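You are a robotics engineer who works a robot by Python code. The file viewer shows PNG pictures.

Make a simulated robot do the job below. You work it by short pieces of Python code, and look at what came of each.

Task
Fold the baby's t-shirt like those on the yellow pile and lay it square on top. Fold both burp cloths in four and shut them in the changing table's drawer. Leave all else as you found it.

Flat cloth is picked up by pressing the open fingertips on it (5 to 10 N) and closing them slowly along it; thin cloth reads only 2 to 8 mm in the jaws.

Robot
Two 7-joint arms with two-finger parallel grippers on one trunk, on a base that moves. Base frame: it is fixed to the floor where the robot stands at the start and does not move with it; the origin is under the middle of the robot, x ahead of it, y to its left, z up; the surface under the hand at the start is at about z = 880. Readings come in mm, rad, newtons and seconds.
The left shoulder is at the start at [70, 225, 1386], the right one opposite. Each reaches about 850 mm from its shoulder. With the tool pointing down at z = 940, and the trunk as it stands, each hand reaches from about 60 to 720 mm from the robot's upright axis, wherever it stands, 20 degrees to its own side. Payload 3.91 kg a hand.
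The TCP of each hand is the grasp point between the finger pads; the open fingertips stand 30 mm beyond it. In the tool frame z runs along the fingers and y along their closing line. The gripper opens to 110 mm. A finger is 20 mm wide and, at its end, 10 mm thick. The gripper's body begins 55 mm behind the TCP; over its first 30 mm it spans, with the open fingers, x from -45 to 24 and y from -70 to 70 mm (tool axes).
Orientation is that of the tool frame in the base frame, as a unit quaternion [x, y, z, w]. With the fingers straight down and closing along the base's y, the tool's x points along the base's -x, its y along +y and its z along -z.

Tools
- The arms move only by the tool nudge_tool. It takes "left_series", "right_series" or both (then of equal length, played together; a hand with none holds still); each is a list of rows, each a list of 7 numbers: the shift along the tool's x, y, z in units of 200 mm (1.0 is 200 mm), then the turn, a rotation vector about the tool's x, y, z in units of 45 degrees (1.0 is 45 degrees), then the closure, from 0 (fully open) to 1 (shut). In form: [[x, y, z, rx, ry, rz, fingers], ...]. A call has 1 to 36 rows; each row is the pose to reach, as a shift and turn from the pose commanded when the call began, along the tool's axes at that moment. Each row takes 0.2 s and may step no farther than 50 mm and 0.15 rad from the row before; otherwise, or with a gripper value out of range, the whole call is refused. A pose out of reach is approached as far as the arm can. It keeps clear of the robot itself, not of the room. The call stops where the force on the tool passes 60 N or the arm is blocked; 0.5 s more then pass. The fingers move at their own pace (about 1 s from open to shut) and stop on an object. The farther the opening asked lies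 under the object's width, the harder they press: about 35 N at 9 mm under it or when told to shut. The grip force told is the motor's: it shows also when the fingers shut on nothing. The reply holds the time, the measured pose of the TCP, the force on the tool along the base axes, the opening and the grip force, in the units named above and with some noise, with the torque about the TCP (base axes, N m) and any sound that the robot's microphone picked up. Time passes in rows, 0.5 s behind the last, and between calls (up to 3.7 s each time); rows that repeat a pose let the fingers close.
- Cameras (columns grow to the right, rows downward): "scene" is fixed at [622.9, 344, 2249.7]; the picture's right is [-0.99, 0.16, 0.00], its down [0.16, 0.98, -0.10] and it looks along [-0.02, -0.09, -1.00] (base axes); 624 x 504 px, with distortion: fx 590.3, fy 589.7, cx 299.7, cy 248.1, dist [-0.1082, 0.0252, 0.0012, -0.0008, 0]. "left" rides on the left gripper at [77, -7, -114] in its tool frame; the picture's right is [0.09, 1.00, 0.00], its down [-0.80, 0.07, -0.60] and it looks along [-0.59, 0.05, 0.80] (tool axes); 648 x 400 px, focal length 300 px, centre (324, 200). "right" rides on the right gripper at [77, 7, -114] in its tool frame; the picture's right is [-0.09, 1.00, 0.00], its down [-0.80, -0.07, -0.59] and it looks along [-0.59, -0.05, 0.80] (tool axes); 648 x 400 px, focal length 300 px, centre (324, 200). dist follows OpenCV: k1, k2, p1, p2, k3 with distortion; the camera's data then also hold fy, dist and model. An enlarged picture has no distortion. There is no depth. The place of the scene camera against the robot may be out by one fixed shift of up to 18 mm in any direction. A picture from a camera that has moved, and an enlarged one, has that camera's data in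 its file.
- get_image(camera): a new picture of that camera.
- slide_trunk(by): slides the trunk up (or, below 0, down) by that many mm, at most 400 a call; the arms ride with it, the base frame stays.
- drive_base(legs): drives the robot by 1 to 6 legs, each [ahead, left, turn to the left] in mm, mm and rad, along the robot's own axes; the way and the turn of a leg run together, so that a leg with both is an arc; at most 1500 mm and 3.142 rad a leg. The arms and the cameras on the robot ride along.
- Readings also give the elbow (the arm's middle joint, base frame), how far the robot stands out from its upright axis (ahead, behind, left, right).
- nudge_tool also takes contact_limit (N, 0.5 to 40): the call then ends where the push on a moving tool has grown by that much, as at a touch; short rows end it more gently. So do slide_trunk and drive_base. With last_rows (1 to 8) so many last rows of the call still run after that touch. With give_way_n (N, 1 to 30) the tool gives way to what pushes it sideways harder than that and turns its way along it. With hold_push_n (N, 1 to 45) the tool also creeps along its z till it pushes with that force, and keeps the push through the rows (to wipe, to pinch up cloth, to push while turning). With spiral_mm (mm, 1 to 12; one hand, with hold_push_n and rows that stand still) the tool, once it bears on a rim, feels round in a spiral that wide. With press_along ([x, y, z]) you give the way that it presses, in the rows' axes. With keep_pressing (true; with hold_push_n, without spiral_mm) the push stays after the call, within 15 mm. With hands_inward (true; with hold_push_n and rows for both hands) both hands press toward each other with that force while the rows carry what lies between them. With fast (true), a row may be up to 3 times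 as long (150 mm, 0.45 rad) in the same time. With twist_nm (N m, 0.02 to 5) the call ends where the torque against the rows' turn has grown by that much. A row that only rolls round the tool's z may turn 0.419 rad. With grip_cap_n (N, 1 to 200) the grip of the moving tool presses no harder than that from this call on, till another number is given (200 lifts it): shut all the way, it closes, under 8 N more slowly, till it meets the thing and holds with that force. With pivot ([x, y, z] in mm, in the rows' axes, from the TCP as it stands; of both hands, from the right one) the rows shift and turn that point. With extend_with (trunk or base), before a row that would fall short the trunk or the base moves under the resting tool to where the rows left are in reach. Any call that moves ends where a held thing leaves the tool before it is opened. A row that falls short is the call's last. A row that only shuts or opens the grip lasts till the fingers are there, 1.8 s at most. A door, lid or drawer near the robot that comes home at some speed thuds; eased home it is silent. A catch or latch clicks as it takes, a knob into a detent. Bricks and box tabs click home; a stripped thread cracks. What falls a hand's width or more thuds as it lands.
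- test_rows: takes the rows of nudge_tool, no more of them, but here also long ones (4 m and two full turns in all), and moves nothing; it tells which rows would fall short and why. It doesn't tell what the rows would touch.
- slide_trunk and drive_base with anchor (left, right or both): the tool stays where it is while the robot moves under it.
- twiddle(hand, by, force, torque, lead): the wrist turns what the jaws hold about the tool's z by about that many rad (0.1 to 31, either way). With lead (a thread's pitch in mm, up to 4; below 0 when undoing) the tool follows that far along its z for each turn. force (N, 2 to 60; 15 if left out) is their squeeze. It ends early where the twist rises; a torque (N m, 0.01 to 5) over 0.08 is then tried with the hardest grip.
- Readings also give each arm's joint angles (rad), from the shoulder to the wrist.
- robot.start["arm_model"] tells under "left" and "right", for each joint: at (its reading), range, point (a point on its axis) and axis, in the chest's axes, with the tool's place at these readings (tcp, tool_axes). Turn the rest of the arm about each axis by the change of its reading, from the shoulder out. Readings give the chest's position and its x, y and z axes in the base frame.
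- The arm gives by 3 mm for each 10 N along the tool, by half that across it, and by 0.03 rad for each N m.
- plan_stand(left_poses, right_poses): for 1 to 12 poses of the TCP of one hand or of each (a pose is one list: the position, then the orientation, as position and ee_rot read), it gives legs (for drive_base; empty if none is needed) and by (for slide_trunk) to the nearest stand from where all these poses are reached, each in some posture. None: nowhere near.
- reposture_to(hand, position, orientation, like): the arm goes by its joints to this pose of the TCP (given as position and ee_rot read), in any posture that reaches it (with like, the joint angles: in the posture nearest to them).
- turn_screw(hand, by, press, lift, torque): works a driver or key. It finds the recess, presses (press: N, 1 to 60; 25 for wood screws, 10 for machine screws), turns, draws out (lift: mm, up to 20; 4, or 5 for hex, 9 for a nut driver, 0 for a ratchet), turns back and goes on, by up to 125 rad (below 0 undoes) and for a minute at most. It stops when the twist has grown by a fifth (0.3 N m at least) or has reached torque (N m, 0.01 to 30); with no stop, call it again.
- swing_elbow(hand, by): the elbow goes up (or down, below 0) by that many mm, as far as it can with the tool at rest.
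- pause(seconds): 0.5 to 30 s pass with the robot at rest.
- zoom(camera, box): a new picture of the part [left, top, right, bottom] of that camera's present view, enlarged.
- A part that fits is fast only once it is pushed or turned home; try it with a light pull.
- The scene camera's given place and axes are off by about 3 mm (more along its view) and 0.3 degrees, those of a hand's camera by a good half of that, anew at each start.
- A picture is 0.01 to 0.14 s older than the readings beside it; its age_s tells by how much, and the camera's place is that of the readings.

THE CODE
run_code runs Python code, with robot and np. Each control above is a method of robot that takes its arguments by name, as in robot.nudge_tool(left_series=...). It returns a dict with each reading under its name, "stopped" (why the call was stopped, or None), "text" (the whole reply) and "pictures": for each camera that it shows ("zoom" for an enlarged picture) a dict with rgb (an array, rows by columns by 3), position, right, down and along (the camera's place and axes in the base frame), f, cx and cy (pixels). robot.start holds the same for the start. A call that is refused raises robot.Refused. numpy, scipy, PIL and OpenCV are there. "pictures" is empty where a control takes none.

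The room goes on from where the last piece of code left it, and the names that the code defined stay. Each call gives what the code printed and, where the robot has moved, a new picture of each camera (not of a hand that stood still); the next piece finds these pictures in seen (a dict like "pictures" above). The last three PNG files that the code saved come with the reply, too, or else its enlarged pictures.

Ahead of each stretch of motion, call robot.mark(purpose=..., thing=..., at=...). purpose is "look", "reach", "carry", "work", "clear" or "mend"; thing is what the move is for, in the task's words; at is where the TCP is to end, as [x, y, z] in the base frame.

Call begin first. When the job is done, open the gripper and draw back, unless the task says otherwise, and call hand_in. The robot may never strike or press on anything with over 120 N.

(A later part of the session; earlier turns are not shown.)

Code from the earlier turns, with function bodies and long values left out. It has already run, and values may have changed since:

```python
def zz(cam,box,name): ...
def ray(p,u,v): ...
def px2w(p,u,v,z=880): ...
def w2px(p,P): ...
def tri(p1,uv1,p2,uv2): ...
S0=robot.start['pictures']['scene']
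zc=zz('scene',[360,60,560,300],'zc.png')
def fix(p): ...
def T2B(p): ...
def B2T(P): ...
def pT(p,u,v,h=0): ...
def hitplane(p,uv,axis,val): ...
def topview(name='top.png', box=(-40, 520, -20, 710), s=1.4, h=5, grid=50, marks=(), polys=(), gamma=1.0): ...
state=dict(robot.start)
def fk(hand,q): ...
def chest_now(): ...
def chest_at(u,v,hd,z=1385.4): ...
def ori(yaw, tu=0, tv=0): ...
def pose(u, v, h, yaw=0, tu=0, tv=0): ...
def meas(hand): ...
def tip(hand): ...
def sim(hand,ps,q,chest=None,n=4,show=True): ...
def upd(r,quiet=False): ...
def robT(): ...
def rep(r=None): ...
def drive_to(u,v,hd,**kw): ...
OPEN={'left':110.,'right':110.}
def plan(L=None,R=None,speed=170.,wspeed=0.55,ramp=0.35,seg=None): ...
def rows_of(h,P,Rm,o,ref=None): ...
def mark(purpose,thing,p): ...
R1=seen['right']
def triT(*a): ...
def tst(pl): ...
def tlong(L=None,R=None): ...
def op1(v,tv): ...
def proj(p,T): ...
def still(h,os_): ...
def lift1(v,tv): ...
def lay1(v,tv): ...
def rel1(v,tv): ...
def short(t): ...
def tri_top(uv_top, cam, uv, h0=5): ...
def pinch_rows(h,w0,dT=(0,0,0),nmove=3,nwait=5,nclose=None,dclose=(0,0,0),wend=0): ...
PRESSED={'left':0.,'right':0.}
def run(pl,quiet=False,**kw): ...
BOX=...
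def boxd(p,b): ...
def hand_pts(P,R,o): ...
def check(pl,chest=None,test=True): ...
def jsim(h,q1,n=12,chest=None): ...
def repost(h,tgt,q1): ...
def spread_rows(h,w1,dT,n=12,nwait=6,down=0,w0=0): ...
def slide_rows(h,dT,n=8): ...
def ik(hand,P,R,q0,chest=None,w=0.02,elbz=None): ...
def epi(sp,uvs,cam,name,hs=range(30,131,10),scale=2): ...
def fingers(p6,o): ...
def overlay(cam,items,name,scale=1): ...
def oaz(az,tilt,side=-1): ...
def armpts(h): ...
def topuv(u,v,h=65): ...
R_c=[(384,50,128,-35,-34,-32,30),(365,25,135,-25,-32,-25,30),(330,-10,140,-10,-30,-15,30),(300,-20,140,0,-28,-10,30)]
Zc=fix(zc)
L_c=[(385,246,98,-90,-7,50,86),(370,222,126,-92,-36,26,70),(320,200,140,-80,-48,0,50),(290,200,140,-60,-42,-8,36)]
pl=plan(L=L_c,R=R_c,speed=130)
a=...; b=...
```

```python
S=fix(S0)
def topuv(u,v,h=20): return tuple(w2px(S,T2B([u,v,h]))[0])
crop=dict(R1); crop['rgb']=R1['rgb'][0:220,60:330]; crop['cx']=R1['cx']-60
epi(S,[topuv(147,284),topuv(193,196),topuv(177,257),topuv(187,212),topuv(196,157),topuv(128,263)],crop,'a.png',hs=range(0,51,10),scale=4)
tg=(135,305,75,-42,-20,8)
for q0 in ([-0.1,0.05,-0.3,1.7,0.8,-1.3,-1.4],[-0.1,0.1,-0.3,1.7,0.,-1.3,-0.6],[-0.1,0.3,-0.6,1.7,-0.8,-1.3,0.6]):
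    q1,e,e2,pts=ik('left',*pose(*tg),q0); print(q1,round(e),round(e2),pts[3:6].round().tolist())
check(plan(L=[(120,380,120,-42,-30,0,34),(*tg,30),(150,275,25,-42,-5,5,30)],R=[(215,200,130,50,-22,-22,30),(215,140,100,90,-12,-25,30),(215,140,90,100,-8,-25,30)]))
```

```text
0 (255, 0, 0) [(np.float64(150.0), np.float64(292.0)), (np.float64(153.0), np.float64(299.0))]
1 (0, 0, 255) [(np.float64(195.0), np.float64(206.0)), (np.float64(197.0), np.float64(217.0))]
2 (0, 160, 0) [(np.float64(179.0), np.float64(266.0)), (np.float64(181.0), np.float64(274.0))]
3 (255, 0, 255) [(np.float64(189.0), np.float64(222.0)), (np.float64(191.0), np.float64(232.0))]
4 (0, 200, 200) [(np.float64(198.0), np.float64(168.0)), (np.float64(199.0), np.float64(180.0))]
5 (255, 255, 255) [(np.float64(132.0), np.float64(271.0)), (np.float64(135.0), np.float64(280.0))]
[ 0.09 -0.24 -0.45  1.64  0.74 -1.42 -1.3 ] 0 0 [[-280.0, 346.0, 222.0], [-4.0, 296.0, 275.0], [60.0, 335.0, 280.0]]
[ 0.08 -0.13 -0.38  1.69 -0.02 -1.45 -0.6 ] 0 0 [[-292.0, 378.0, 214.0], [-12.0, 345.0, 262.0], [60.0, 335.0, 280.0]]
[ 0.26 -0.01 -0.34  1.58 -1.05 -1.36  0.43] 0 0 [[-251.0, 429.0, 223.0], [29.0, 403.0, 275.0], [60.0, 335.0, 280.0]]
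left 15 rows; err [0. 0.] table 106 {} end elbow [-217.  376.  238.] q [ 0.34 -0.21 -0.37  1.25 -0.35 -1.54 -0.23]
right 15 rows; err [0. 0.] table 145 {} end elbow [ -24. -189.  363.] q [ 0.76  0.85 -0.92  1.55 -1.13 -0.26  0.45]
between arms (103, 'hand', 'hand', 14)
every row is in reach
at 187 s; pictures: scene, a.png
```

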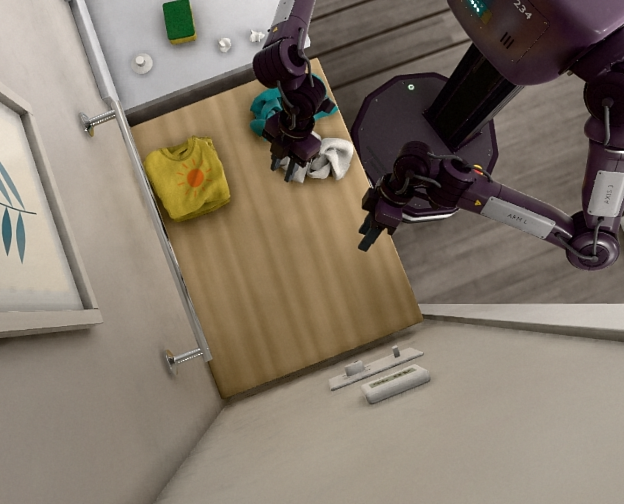

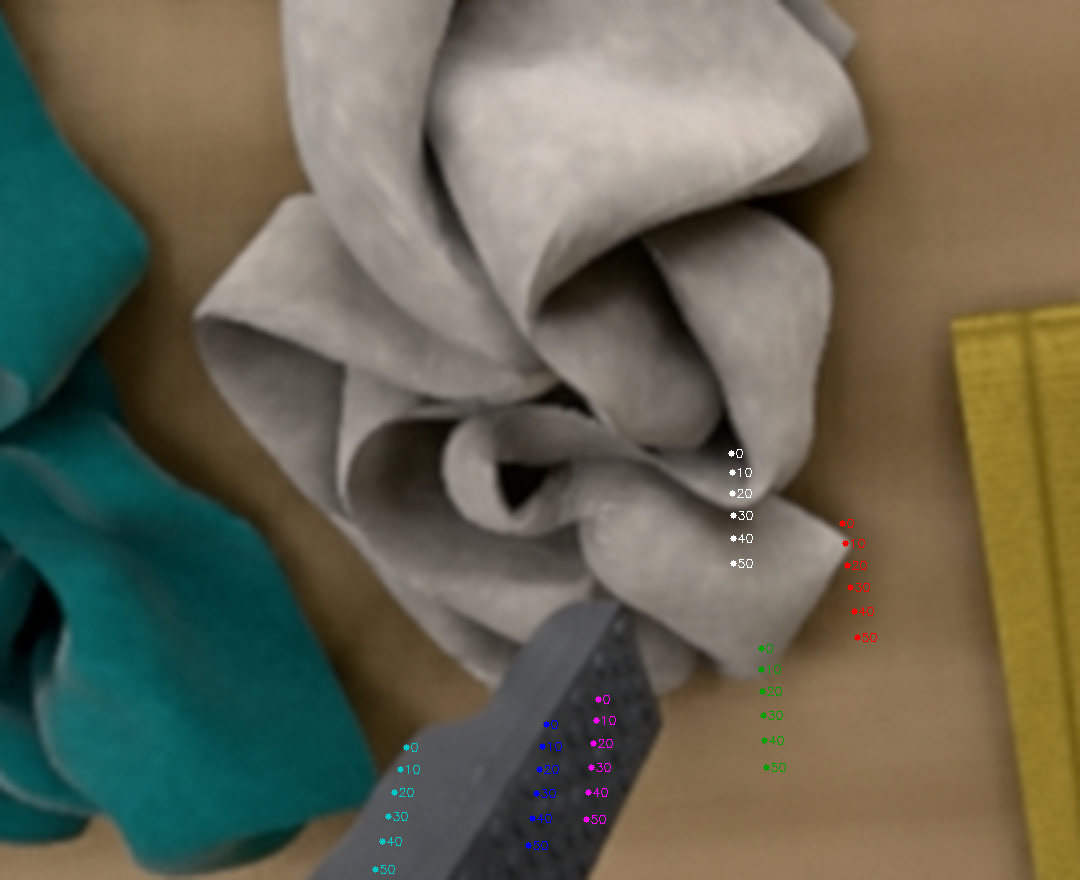

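```python
def olean(yaw,lean):
    # lean about the closing line, wrist toward the camera's side
    return (yaw,-lean*np.cos(np.radians(yaw)),-lean*np.sin(np.radians(yaw)))
oA=olean(-42,16)
L_a=[(112,390,122,-42,-32,-6,30),(140,295,85,*olean(-42,24),24),(147,264,42,*oA,22)]
R_a=[(212,205,130,45,-22,-22,30),(212,160,105,80,-10,-24,28),(205,150,80,100,0,-26,26)]
pl=plan(L=L_a,R=R_a,speed=150)
if check(pl):
    mark('reach','white burp cloth',(149,262,4,*oA))
    r=run(pl)
    a=zz('left',[180,30,480,230],'a.png');b=zz('right',[180,30,480,230],'b.png')
```

```text
left 14 rows; err [0. 0.] table 117 {} end elbow [-246.  369.  227.] q [ 0.23 -0.2  -0.32  1.41 -0.45 -1.46 -0.2 ]
right 14 rows; err [0. 0.] table 142 {} end elbow [  -7. -169.  367.] q [ 0.85  0.78 -1.    1.41 -1.21 -0.13  0.46]
between arms (99, 'hand', 'hand', 13)
every row is in reach
  > left joints allow a turn about the tool's z of: [5.236, -0.175]
  > right joints allow a turn about the tool's z of: [2.618, -3.665]
  > stops so far: 1
left tip [146.8 264.2  41.9] yaw -42 tu -12 tv 11 open 22.7 grip 0.1 F [-0.4 -0.7  0.6] elb [-214.  409.  238.] q [ 0.38 -0.1  -0.37  1.31 -1.07 -1.34  0.48]
right tip [205.7 150.4  79.7] yaw 101 tu 0 tv -26 open 25.8 grip 0.0 F [ 1.6 -0.2 -1.4] elb [ -16. -164.  352.] q [ 0.77  0.74 -0.86  1.41 -1.27 -0.2   0.43]
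t 191.5 robot [-356.5  178.2   14.8] chest z 1385.6
{'position': array([ 466.5,  110.4, 1036.3]), 'right': array([ 0.43,  0.9 , -0.02]), 'down': array([ 0.56, -0.25,  0.79]), 'along': array([ 0.71, -0.36, -0.61]), 'f': 599.4, 'cx': 312.0, 'cy': 340.0, 'age_s': 0.08} (400, 648, 3)
{'position': array([ 681.6, -168.3, 1053.2]), 'right': array([-0.96, -0.27, -0.03]), 'down': array([-0.15,  0.44,  0.89]), 'along': array([-0.22,  0.86, -0.46]), 'f': 599.4, 'cx': 312.0, 'cy': 340.0, 'age_s': 0.096} (400, 648, 3)
at 191 s; pictures: scene, right, left, a.png, b.png
```

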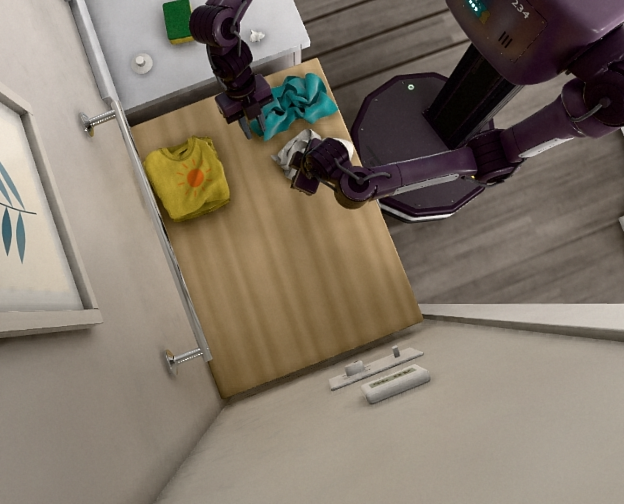

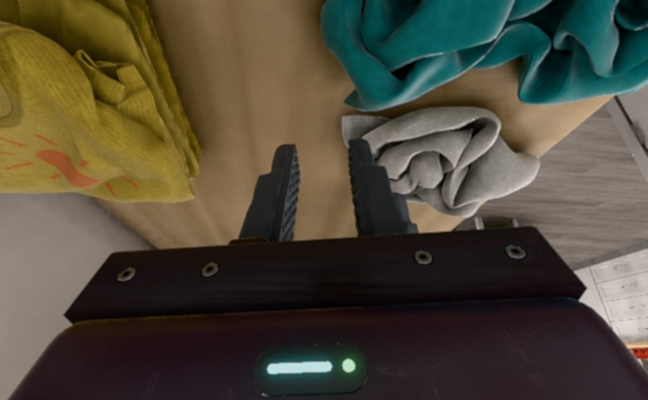

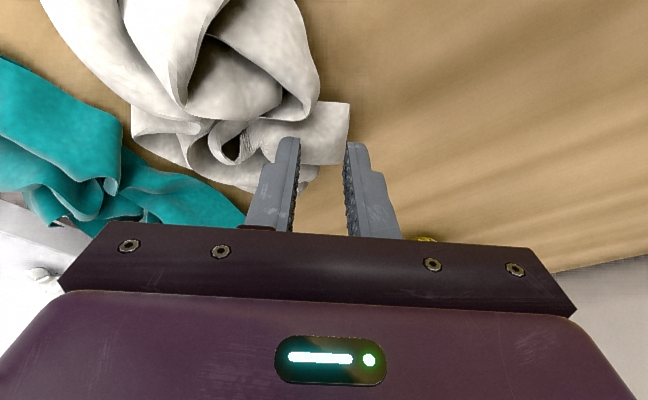

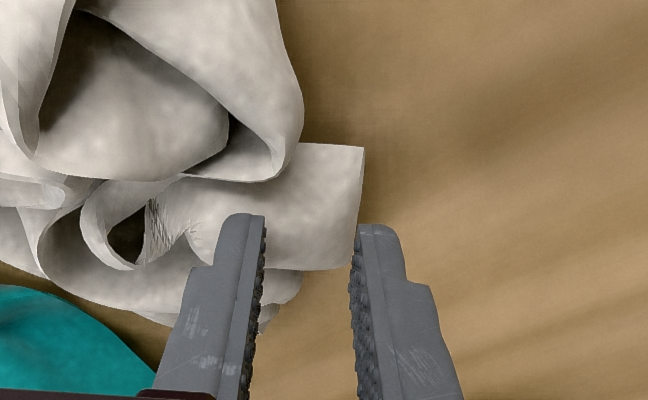

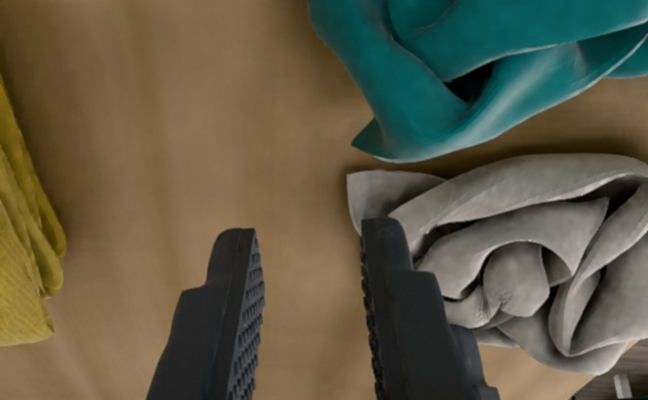

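```python
print('A',triT(S,topuv(147,284),a,(363,147)),'A edge',triT(S,topuv(177,257),a,(352,268)),'other edge',pT(a,300,143,6))
print('B',triT(S,topuv(193,196),b,(347,174)),'B edge1',triT(S,topuv(187,212),b,(358,232)),'B edge2',triT(S,topuv(175,199),b,(420,173)))
overlay(a,[((149,262,4,*oA),22)],'a.png',1.5)
```

```text
A (array([146. , 281.5,   8.5]), np.float64(0.7)) A edge (array([176.8, 256.4,  18.2]), np.float64(0.4)) other edge [135.45 266.17   6.  ]
B (array([192. , 193.3,   9.8]), np.float64(1.1)) B edge1 (array([185.8, 212.5,  22.5]), np.float64(2.7)) B edge2 (array([168.4, 194.2,   5.9]), np.float64(11.8))
at 191 s; pictures: a.png
```

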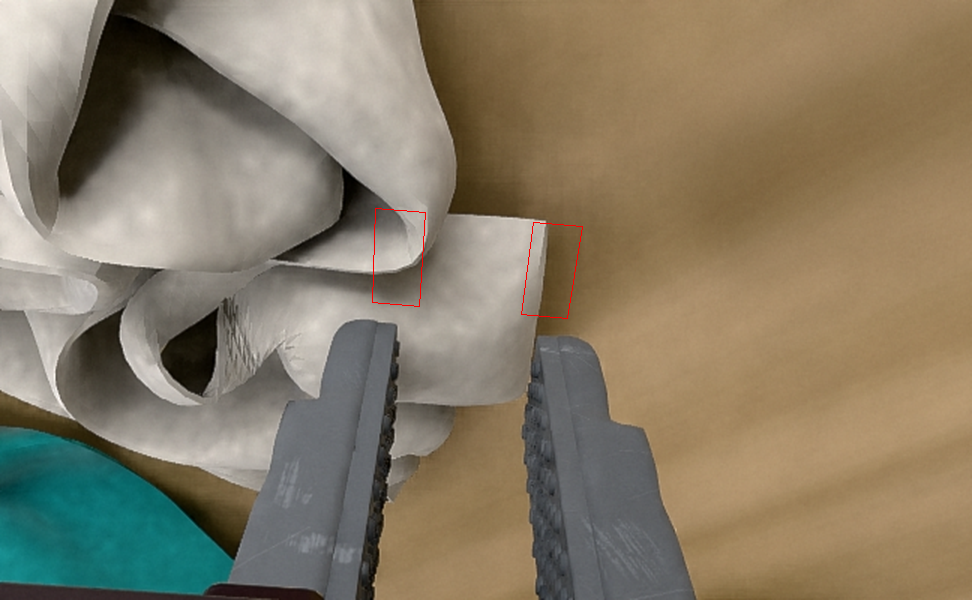

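```python
mark('work','white burp cloth',(150.5,258,4,*oA))
r=upd(robot.nudge_tool(left_series=pinch_rows('left',22,(0.5,-3,-16),nmove=3,nwait=5,nclose=4),hold_push_n=7))
OPEN['left']=0.;PRESSED['left']=4.5
a=zz('left',[180,30,480,230],'a.png')
```

```text
> left joints allow a turn about the tool's z of: [5.061, -0.698]
  > stops so far: 1
left tip [152.6 257.2   7. ] yaw -42 tu -12 tv 11 open 2.2 grip 35.2 F [1.5 0.7 7.4] elb [-208.  426.  241.] q [ 0.42 -0.04 -0.5   1.21 -0.91 -1.2   0.42]
right tip [205.1 150.2  79.9] yaw 101 tu 0 tv -26 open 25.8 grip 0.2 F [ 1.6 -0.1 -1.6] elb [ -16. -164.  352.] q [ 0.77  0.74 -0.86  1.41 -1.27 -0.2   0.43]
t 199.6 robot [-356.4  178.1   14.8] chest z 1385.6
{'position': array([ 473.4,  105.5, 1001.2]), 'right': array([ 0.43,  0.9 , -0.03]), 'down': array([ 0.56, -0.25,  0.79]), 'along': array([ 0.71, -0.36, -0.61]), 'f': 599.4, 'cx': 312.0, 'cy': 340.0, 'age_s': 0.094} (400, 648, 3)
at 200 s; pictures: scene, left, a.png
```

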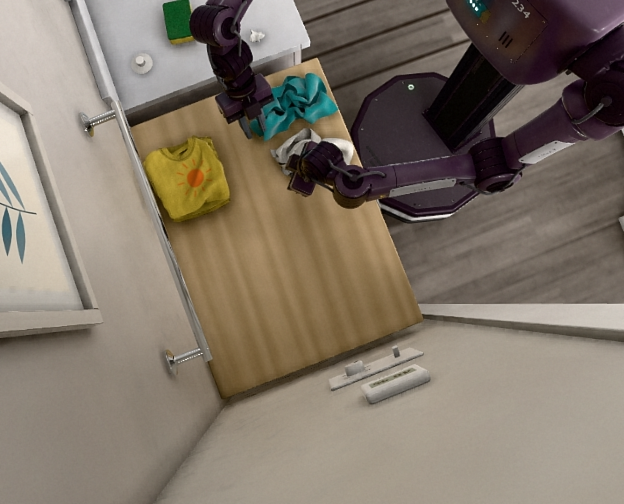

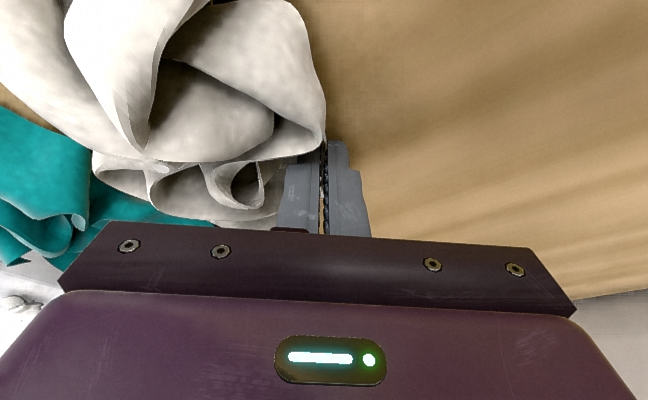

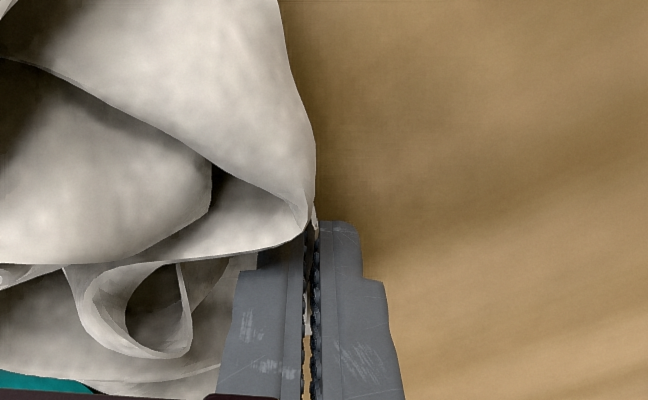

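```python
import inspect
print(OPEN,PRESSED,BOX)
rep()
topview('t1.png',box=(-30,330,0,560),s=2.2,h=15)
print(list(seen.keys()))
```

```text
{'left': 0.0, 'right': 26.0} {'left': 4.5, 'right': 0.0} {'wallL': ((-119, 687, -900), (520, 836, 1500)), 'wallB': ((492, -900, -900), (600, 836, 1500)), 'rail': ((420, 105, 370), (492, 580, 400)), 'switch': ((95, 655, 340), (258, 690, 470)), 'hygro': ((125, 662, 540), (220, 690, 680)), 'vanity': ((0, -700, -900), (492, -25, 40))}
left tip [152.6 257.2   7. ] yaw -42 tu -12 tv 11 open 2.2 grip 35.2 F [1.5 0.7 7.4] elb [-208.  426.  241.] q [ 0.42 -0.04 -0.5   1.21 -0.91 -1.2   0.42]
right tip [205.1 150.2  79.9] yaw 101 tu 0 tv -26 open 25.8 grip 0.2 F [ 1.6 -0.1 -1.6] elb [ -16. -164.  352.] q [ 0.77  0.74 -0.86  1.41 -1.27 -0.2   0.43]
t 199.6 robot [-356.4  178.1   14.8] chest z 1385.6
['scene', 'right', 'left']
at 200 s; pictures: t1.png
```

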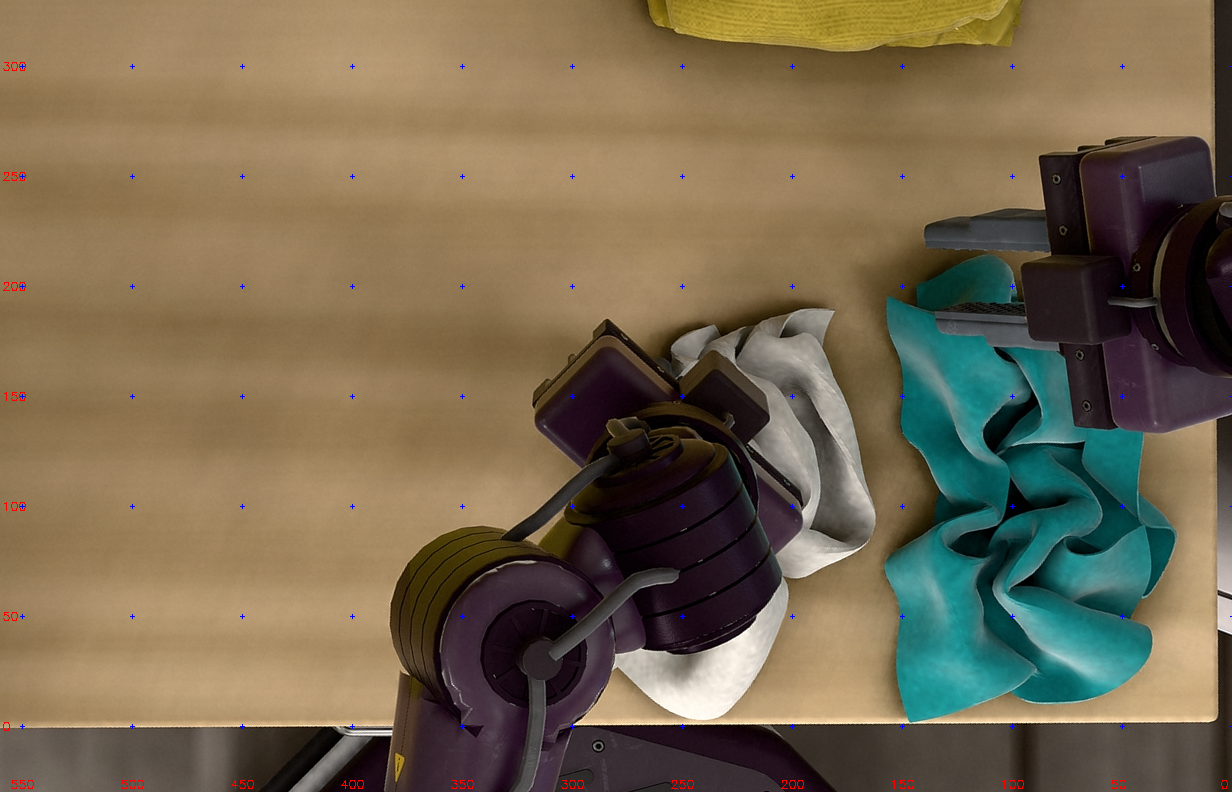

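```python
from PIL import Image
a=robot.get_image(camera='left')['pictures']['left']; b=robot.get_image(camera='right')['pictures']['right']
Image.fromarray(a['rgb']).resize((1296,800),Image.LANCZOS).save('l.png')
Image.fromarray(b['rgb']).resize((1296,800),Image.LANCZOS).save('r.png')
try:
    import dis
    print(plan.__doc__, pinch_rows.__doc__)
except Exception as e: print(e)
import linecache
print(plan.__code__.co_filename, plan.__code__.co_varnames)
print(pinch_rows('right',22,(0,0,-10)))
```

```text
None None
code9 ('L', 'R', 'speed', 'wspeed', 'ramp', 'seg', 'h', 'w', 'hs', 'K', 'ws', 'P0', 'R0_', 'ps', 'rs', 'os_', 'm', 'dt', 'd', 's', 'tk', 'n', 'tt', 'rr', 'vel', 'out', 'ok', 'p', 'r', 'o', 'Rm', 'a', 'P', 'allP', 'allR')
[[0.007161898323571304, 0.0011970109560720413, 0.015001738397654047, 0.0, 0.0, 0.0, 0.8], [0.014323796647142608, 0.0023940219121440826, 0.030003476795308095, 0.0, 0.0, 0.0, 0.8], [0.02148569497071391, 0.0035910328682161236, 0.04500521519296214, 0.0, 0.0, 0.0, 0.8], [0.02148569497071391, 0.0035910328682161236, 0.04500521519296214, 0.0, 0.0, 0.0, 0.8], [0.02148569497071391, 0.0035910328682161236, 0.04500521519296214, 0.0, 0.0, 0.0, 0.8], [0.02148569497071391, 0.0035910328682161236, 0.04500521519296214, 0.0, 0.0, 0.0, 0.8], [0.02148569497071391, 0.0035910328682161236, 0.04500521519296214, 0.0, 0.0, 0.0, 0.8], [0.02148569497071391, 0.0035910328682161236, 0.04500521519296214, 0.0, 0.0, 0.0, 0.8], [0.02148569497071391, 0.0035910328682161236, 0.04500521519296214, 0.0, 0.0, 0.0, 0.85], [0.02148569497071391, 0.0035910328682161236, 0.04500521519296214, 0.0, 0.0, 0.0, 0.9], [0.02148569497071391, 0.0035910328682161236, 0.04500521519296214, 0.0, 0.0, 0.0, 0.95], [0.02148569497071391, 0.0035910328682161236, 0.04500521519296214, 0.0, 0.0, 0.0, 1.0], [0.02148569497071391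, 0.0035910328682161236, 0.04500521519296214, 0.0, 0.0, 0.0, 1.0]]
at 200 s; pictures: l.png, r.png
```

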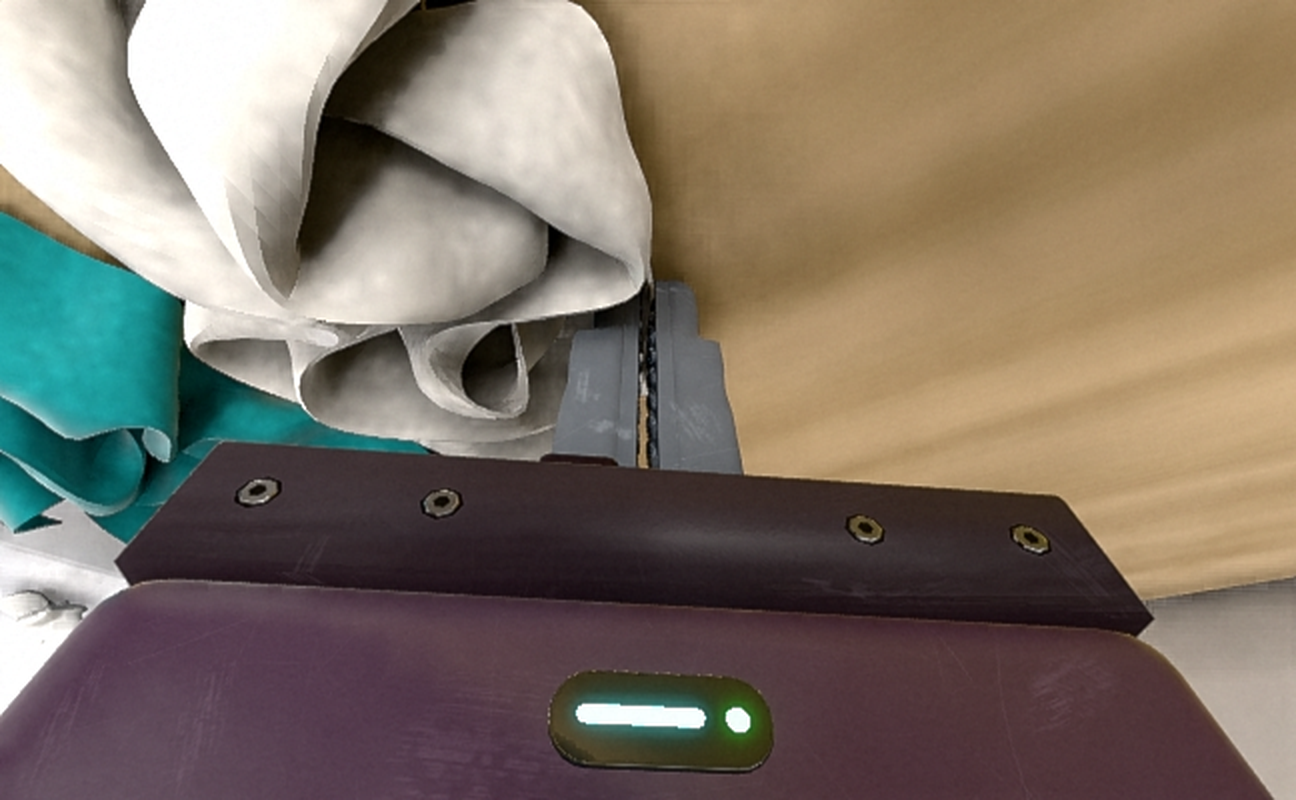

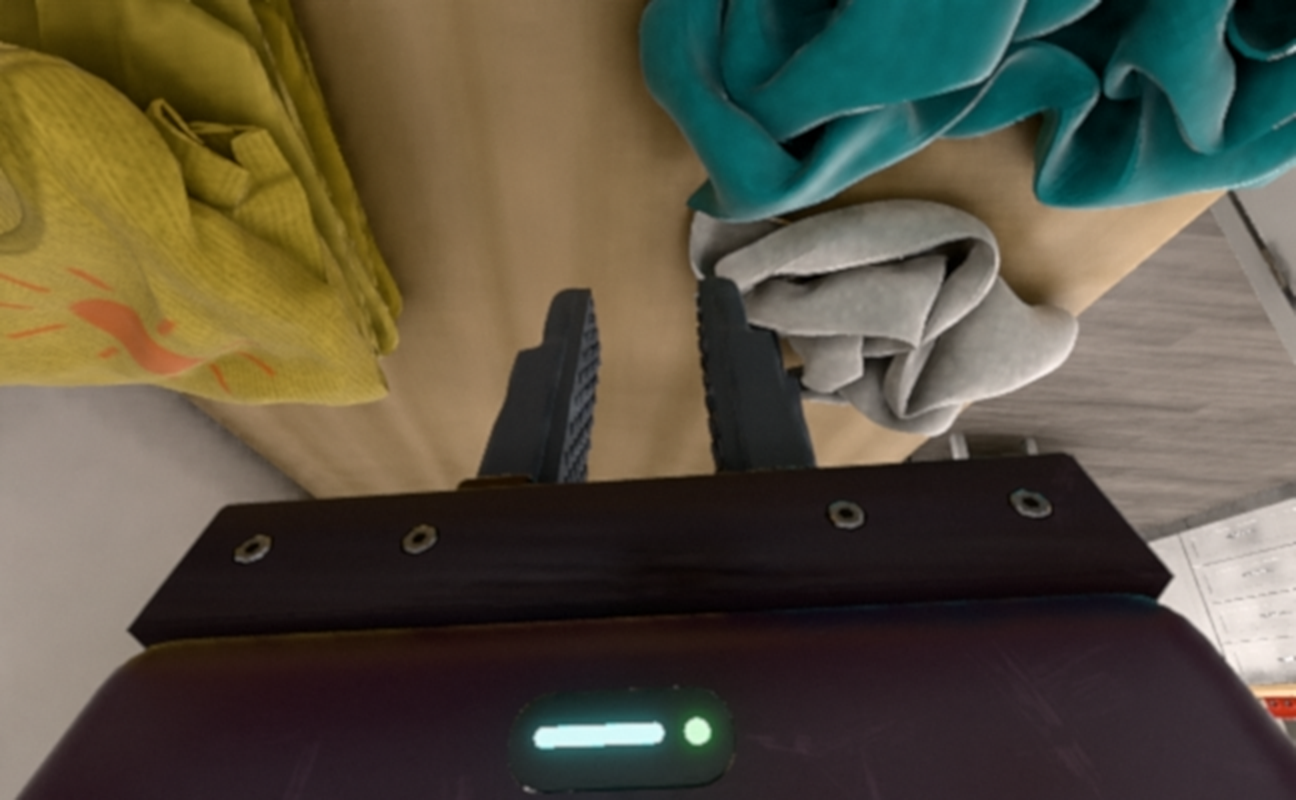

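```python
L=[(154,268,25,-44,-12,11,0),(165,350,45,-58,-14,14,0)]
pl=plan(L=L,speed=110)
ok=check(pl)
print(ok)
if ok:
    mark('work','white burp cloth',L[-1])
    r=run(pl)
    topview('t1.png',box=(-30,330,0,560),s=2.2,h=15)
```

```text
left 7 rows; err [0. 0.] table 88 {} end elbow [-205.  437.  242.] q [ 0.42 -0.02 -0.15  1.26 -1.22 -1.24  0.11]
between arms (100, 'hand', 'hand', 0)
every row is in reach
True
  > left joints allow a turn about the tool's z of: [4.712, -1.047]
  > stops so far: 1
left tip [164.  349.8  46.8] yaw -59 tu -14 tv 14 open 2.2 grip 35.0 F [-0.9 -0.6 -0.8] elb [-202.  459.  248.] q [ 0.46  0.04 -0.25  1.26 -1.29 -1.16  0.26]
right tip [205.3 150.1  79.4] yaw 101 tu 0 tv -26 open 25.8 grip 0.0 F [ 1.6 -0.1 -1.6] elb [ -17. -165.  352.] q [ 0.77  0.75 -0.86  1.41 -1.27 -0.2   0.43]
t 201.5 robot [-356.5  178.2   14.8] chest z 1385.6
at 201 s; pictures: scene, left, t1.png
```

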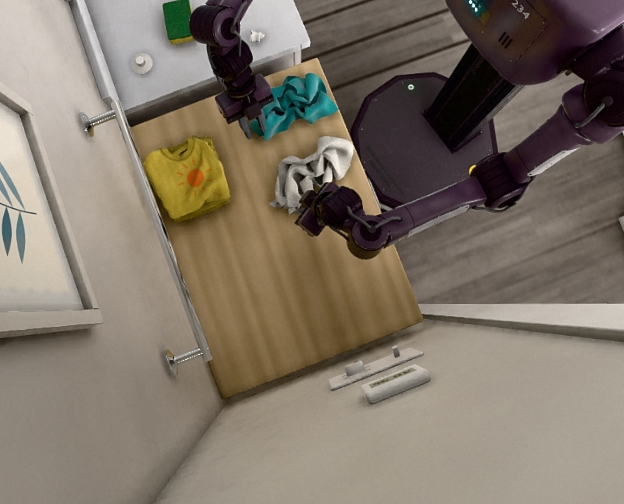

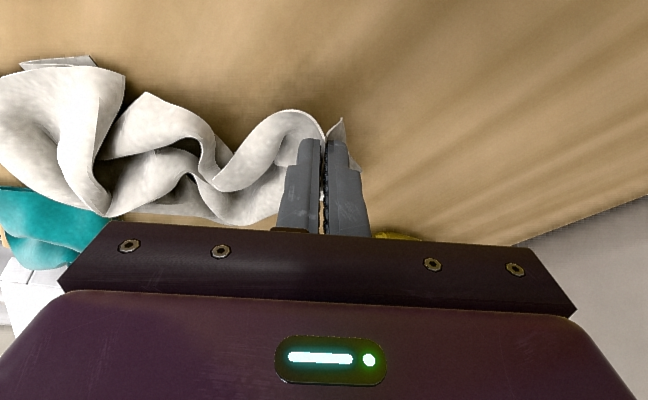

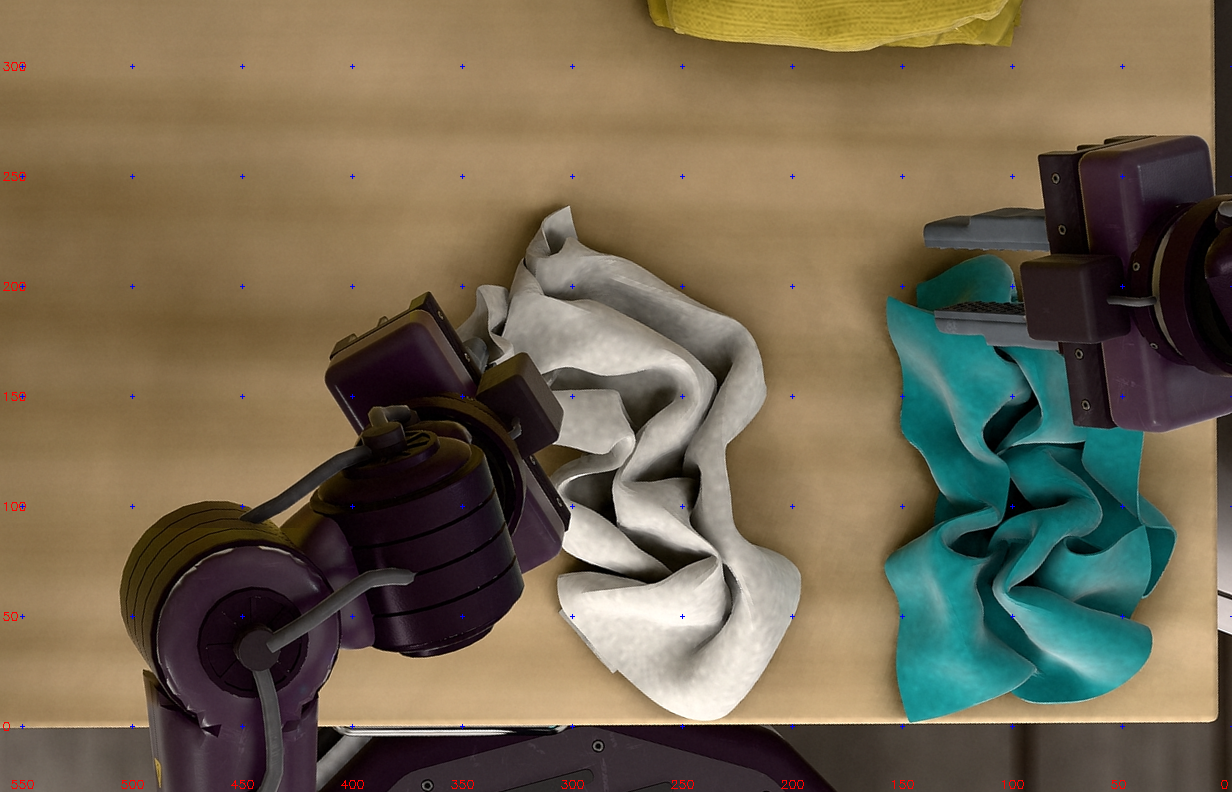

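```python
topview('t1.png',box=(120,270,190,390),s=6,h=15,grid=20)
zz('right',(250,40,520,260),'r.png')
zz('left',(0,30,380,260),'l.png')
```

```text
{'position': array([ 681.2, -168.6, 1052.8]), 'right': array([-0.96, -0.27, -0.03]), 'down': array([-0.15,  0.44,  0.89]), 'along': array([-0.22,  0.86, -0.46]), 'f': 544.9, 'cx': 213.1, 'cy': 290.9, 'age_s': 0.09} (400, 648, 3)
{'position': array([ 473.7,  221.3, 1034.4]), 'right': array([0.66, 0.75, 0.05]), 'down': array([ 0.4 , -0.4 ,  0.83]), 'along': array([ 0.64, -0.52, -0.56]), 'f': 511.0, 'cx': 552.5, 'cy': 293.8, 'age_s': 0.108} (400, 648, 3)
at 201 s; pictures: t1.png, r.png, l.png
```

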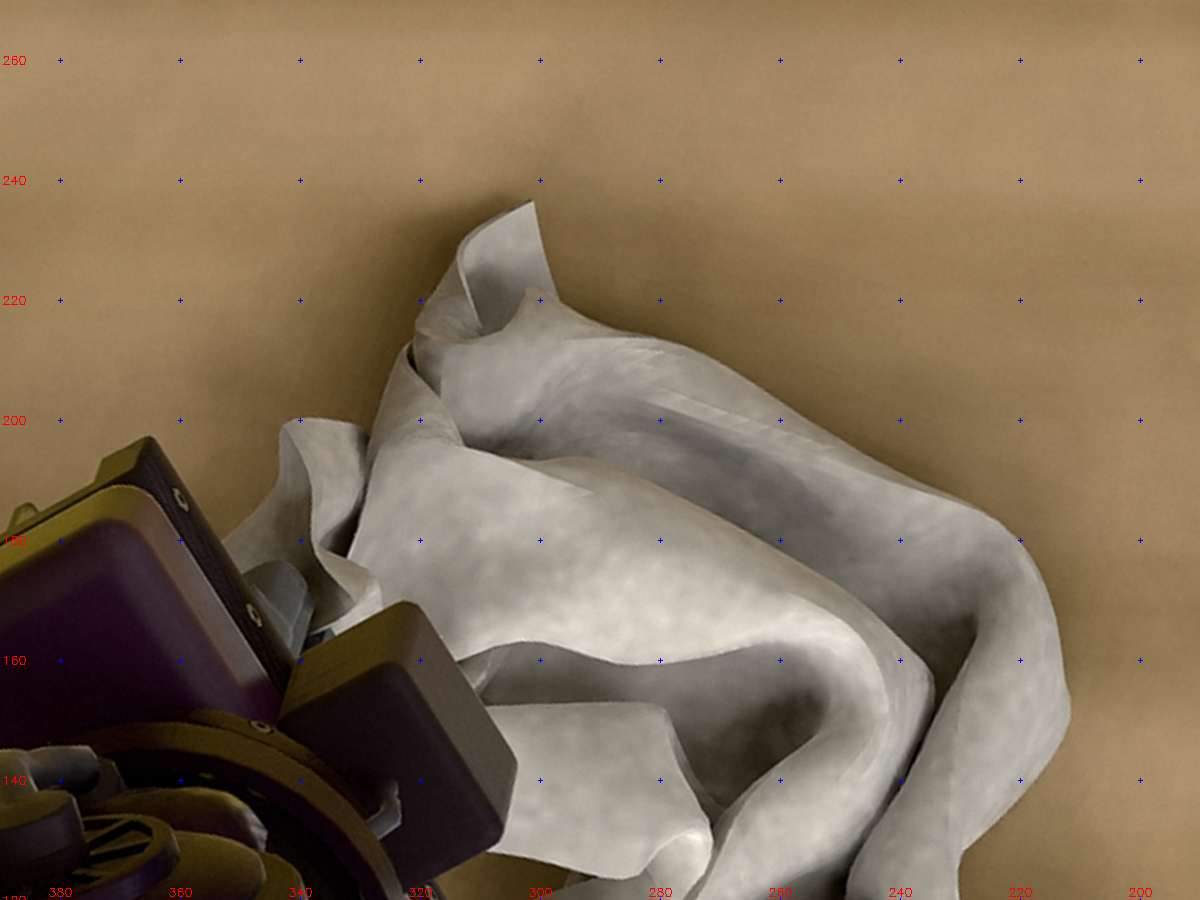

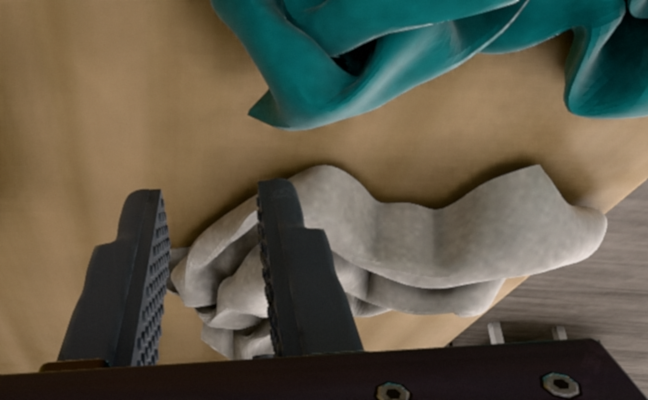

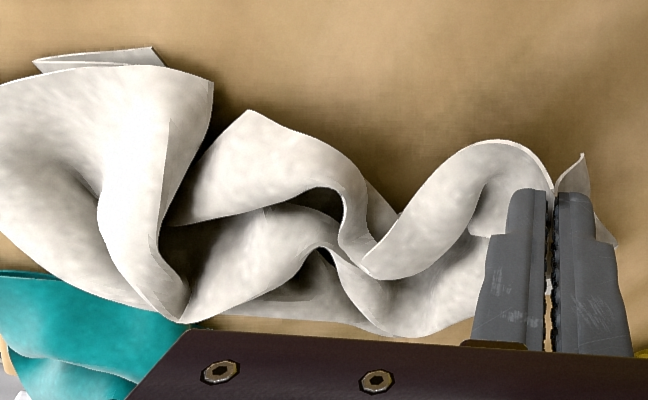

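```python
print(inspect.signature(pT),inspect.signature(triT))
S=fix(robot.get_image(camera='scene')['pictures']['scene'])
z=robot.zoom(camera='right',box=[290,110,410,210])['pictures']['zoom']
im=Image.fromarray(z['rgb']).resize((z['rgb'].shape[1]*2,z['rgb'].shape[0]*2),Image.LANCZOS)
from PIL import ImageDraw
d=ImageDraw.Draw(im)
# ray of scene through B
sp=fix(robot.zoom(camera='scene',box=[250,170,320,230])['pictures']['zoom'])
Image.fromarray(sp['rgb']).resize((sp['rgb'].shape[1]*2,sp['rgb'].shape[0]*2),Image.LANCZOS).save('s.png')
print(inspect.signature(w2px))
c=B2T(np.array(sp['position']))
print(c)
for (u,v) in [(236.5,301.3),(221,301),(228,313)]:
    p0=np.array([u,v,15.])
    for h in range(0,61,10):
        p=c+(p0-c)*(c[2]-h)/(c[2]-15)
        x,y=w2px(z,T2B(p))
        d.ellipse([2*x-3,2*y-3,2*x+3,2*y+3],outline='red'); d.text((2*x+5,2*y),str(h),fill='red')
im.save('r.png')
```

```text
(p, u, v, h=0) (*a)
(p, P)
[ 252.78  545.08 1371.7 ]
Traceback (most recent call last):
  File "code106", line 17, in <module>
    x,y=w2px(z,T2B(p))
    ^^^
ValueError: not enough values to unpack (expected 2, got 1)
at 201 s; pictures: s.png
```

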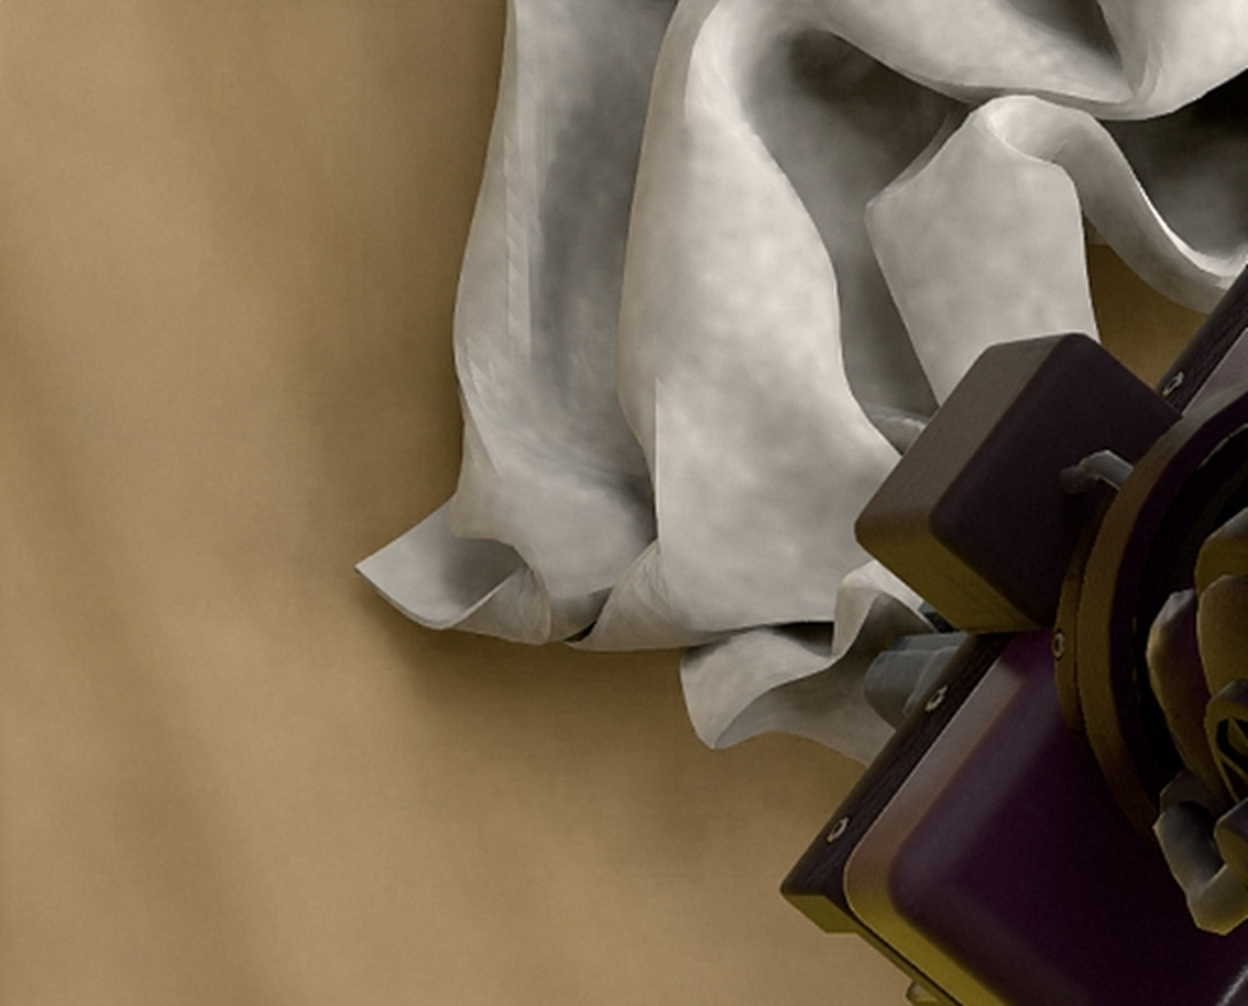

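```python
def epiT(cam,box,pts,name,h0=15,hs=range(0,61,10),sc=2):
    z=robot.zoom(camera=cam,box=box)['pictures']['zoom']
    im=Image.fromarray(z['rgb']).resize((z['rgb'].shape[1]*sc,z['rgb'].shape[0]*sc),Image.LANCZOS)
    d=ImageDraw.Draw(im)
    c=np.array([252.78,545.08,1371.7])
    cols=['red','blue','green','magenta','orange','cyan']
    for i,(u,v) in enumerate(pts):
        p0=np.array([u,v,float(h0)])
        for h in hs:
            p=c+(p0-c)*(c[2]-h)/(c[2]-h0)
            x,y=np.ravel(w2px(z,T2B(p)))[:2]
            x=(x+.5)*sc;y=(y+.5)*sc
            d.ellipse([x-3,y-3,x+3,y+3],outline=cols[i%6]); d.text((x+5,y),str(h),fill=cols[i%6])
    im.save(name); return z
z=epiT('right',[290,110,410,210],[(236.5,301.3),(221,301),(228,313)],'r.png')
```

```text
at 201 s; pictures: r.png
```

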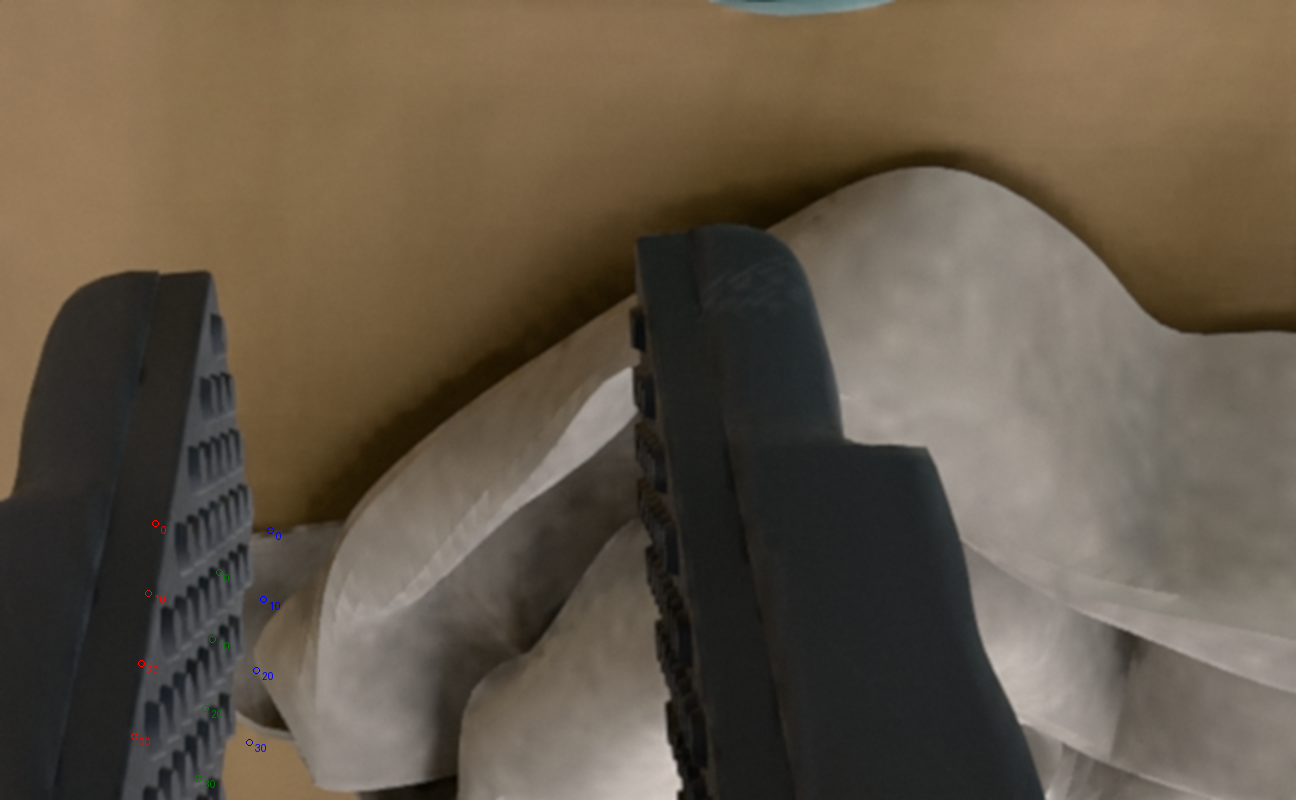

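```python
L=[(170,405,160,-75,-20,18,0)]
pl=plan(L=L,speed=120)
ok=check(pl)
if ok:
    mark('work','white burp cloth',L[-1])
    r=run(pl)
    topview('t1.png',box=(-30,330,100,560),s=2.6,h=15)
```

```text
left 8 rows; err [15.8  4.9] table 119 {} end elbow [-177.  348.  265.] q [ 0.47 -0.38  0.44  1.49 -1.45 -1.65 -0.44]
between arms (180, 'hand', 'hand', 0)
every row is in reach
  > left joints allow a turn about the tool's z of: [3.665, -2.443]
  > stops so far: 1
left tip [170.3 405.3 160.3] yaw -78 tu -21 tv 19 open 2.2 grip 34.8 F [ 1.  -2.3 -0.7] elb [-186.  593.  328.] q [ 0.78  0.5  -0.64  1.51 -1.45 -0.55  0.51]
right tip [205.2 150.7  79.3] yaw 101 tu 0 tv -26 open 25.8 grip 0.1 F [ 0.9 -0.1 -1.1] elb [ -17. -165.  352.] q [ 0.77  0.74 -0.86  1.41 -1.27 -0.2   0.43]
t 203.6 robot [-356.5  178.2   14.8] chest z 1386.4
at 204 s; pictures: scene, left, t1.png
```

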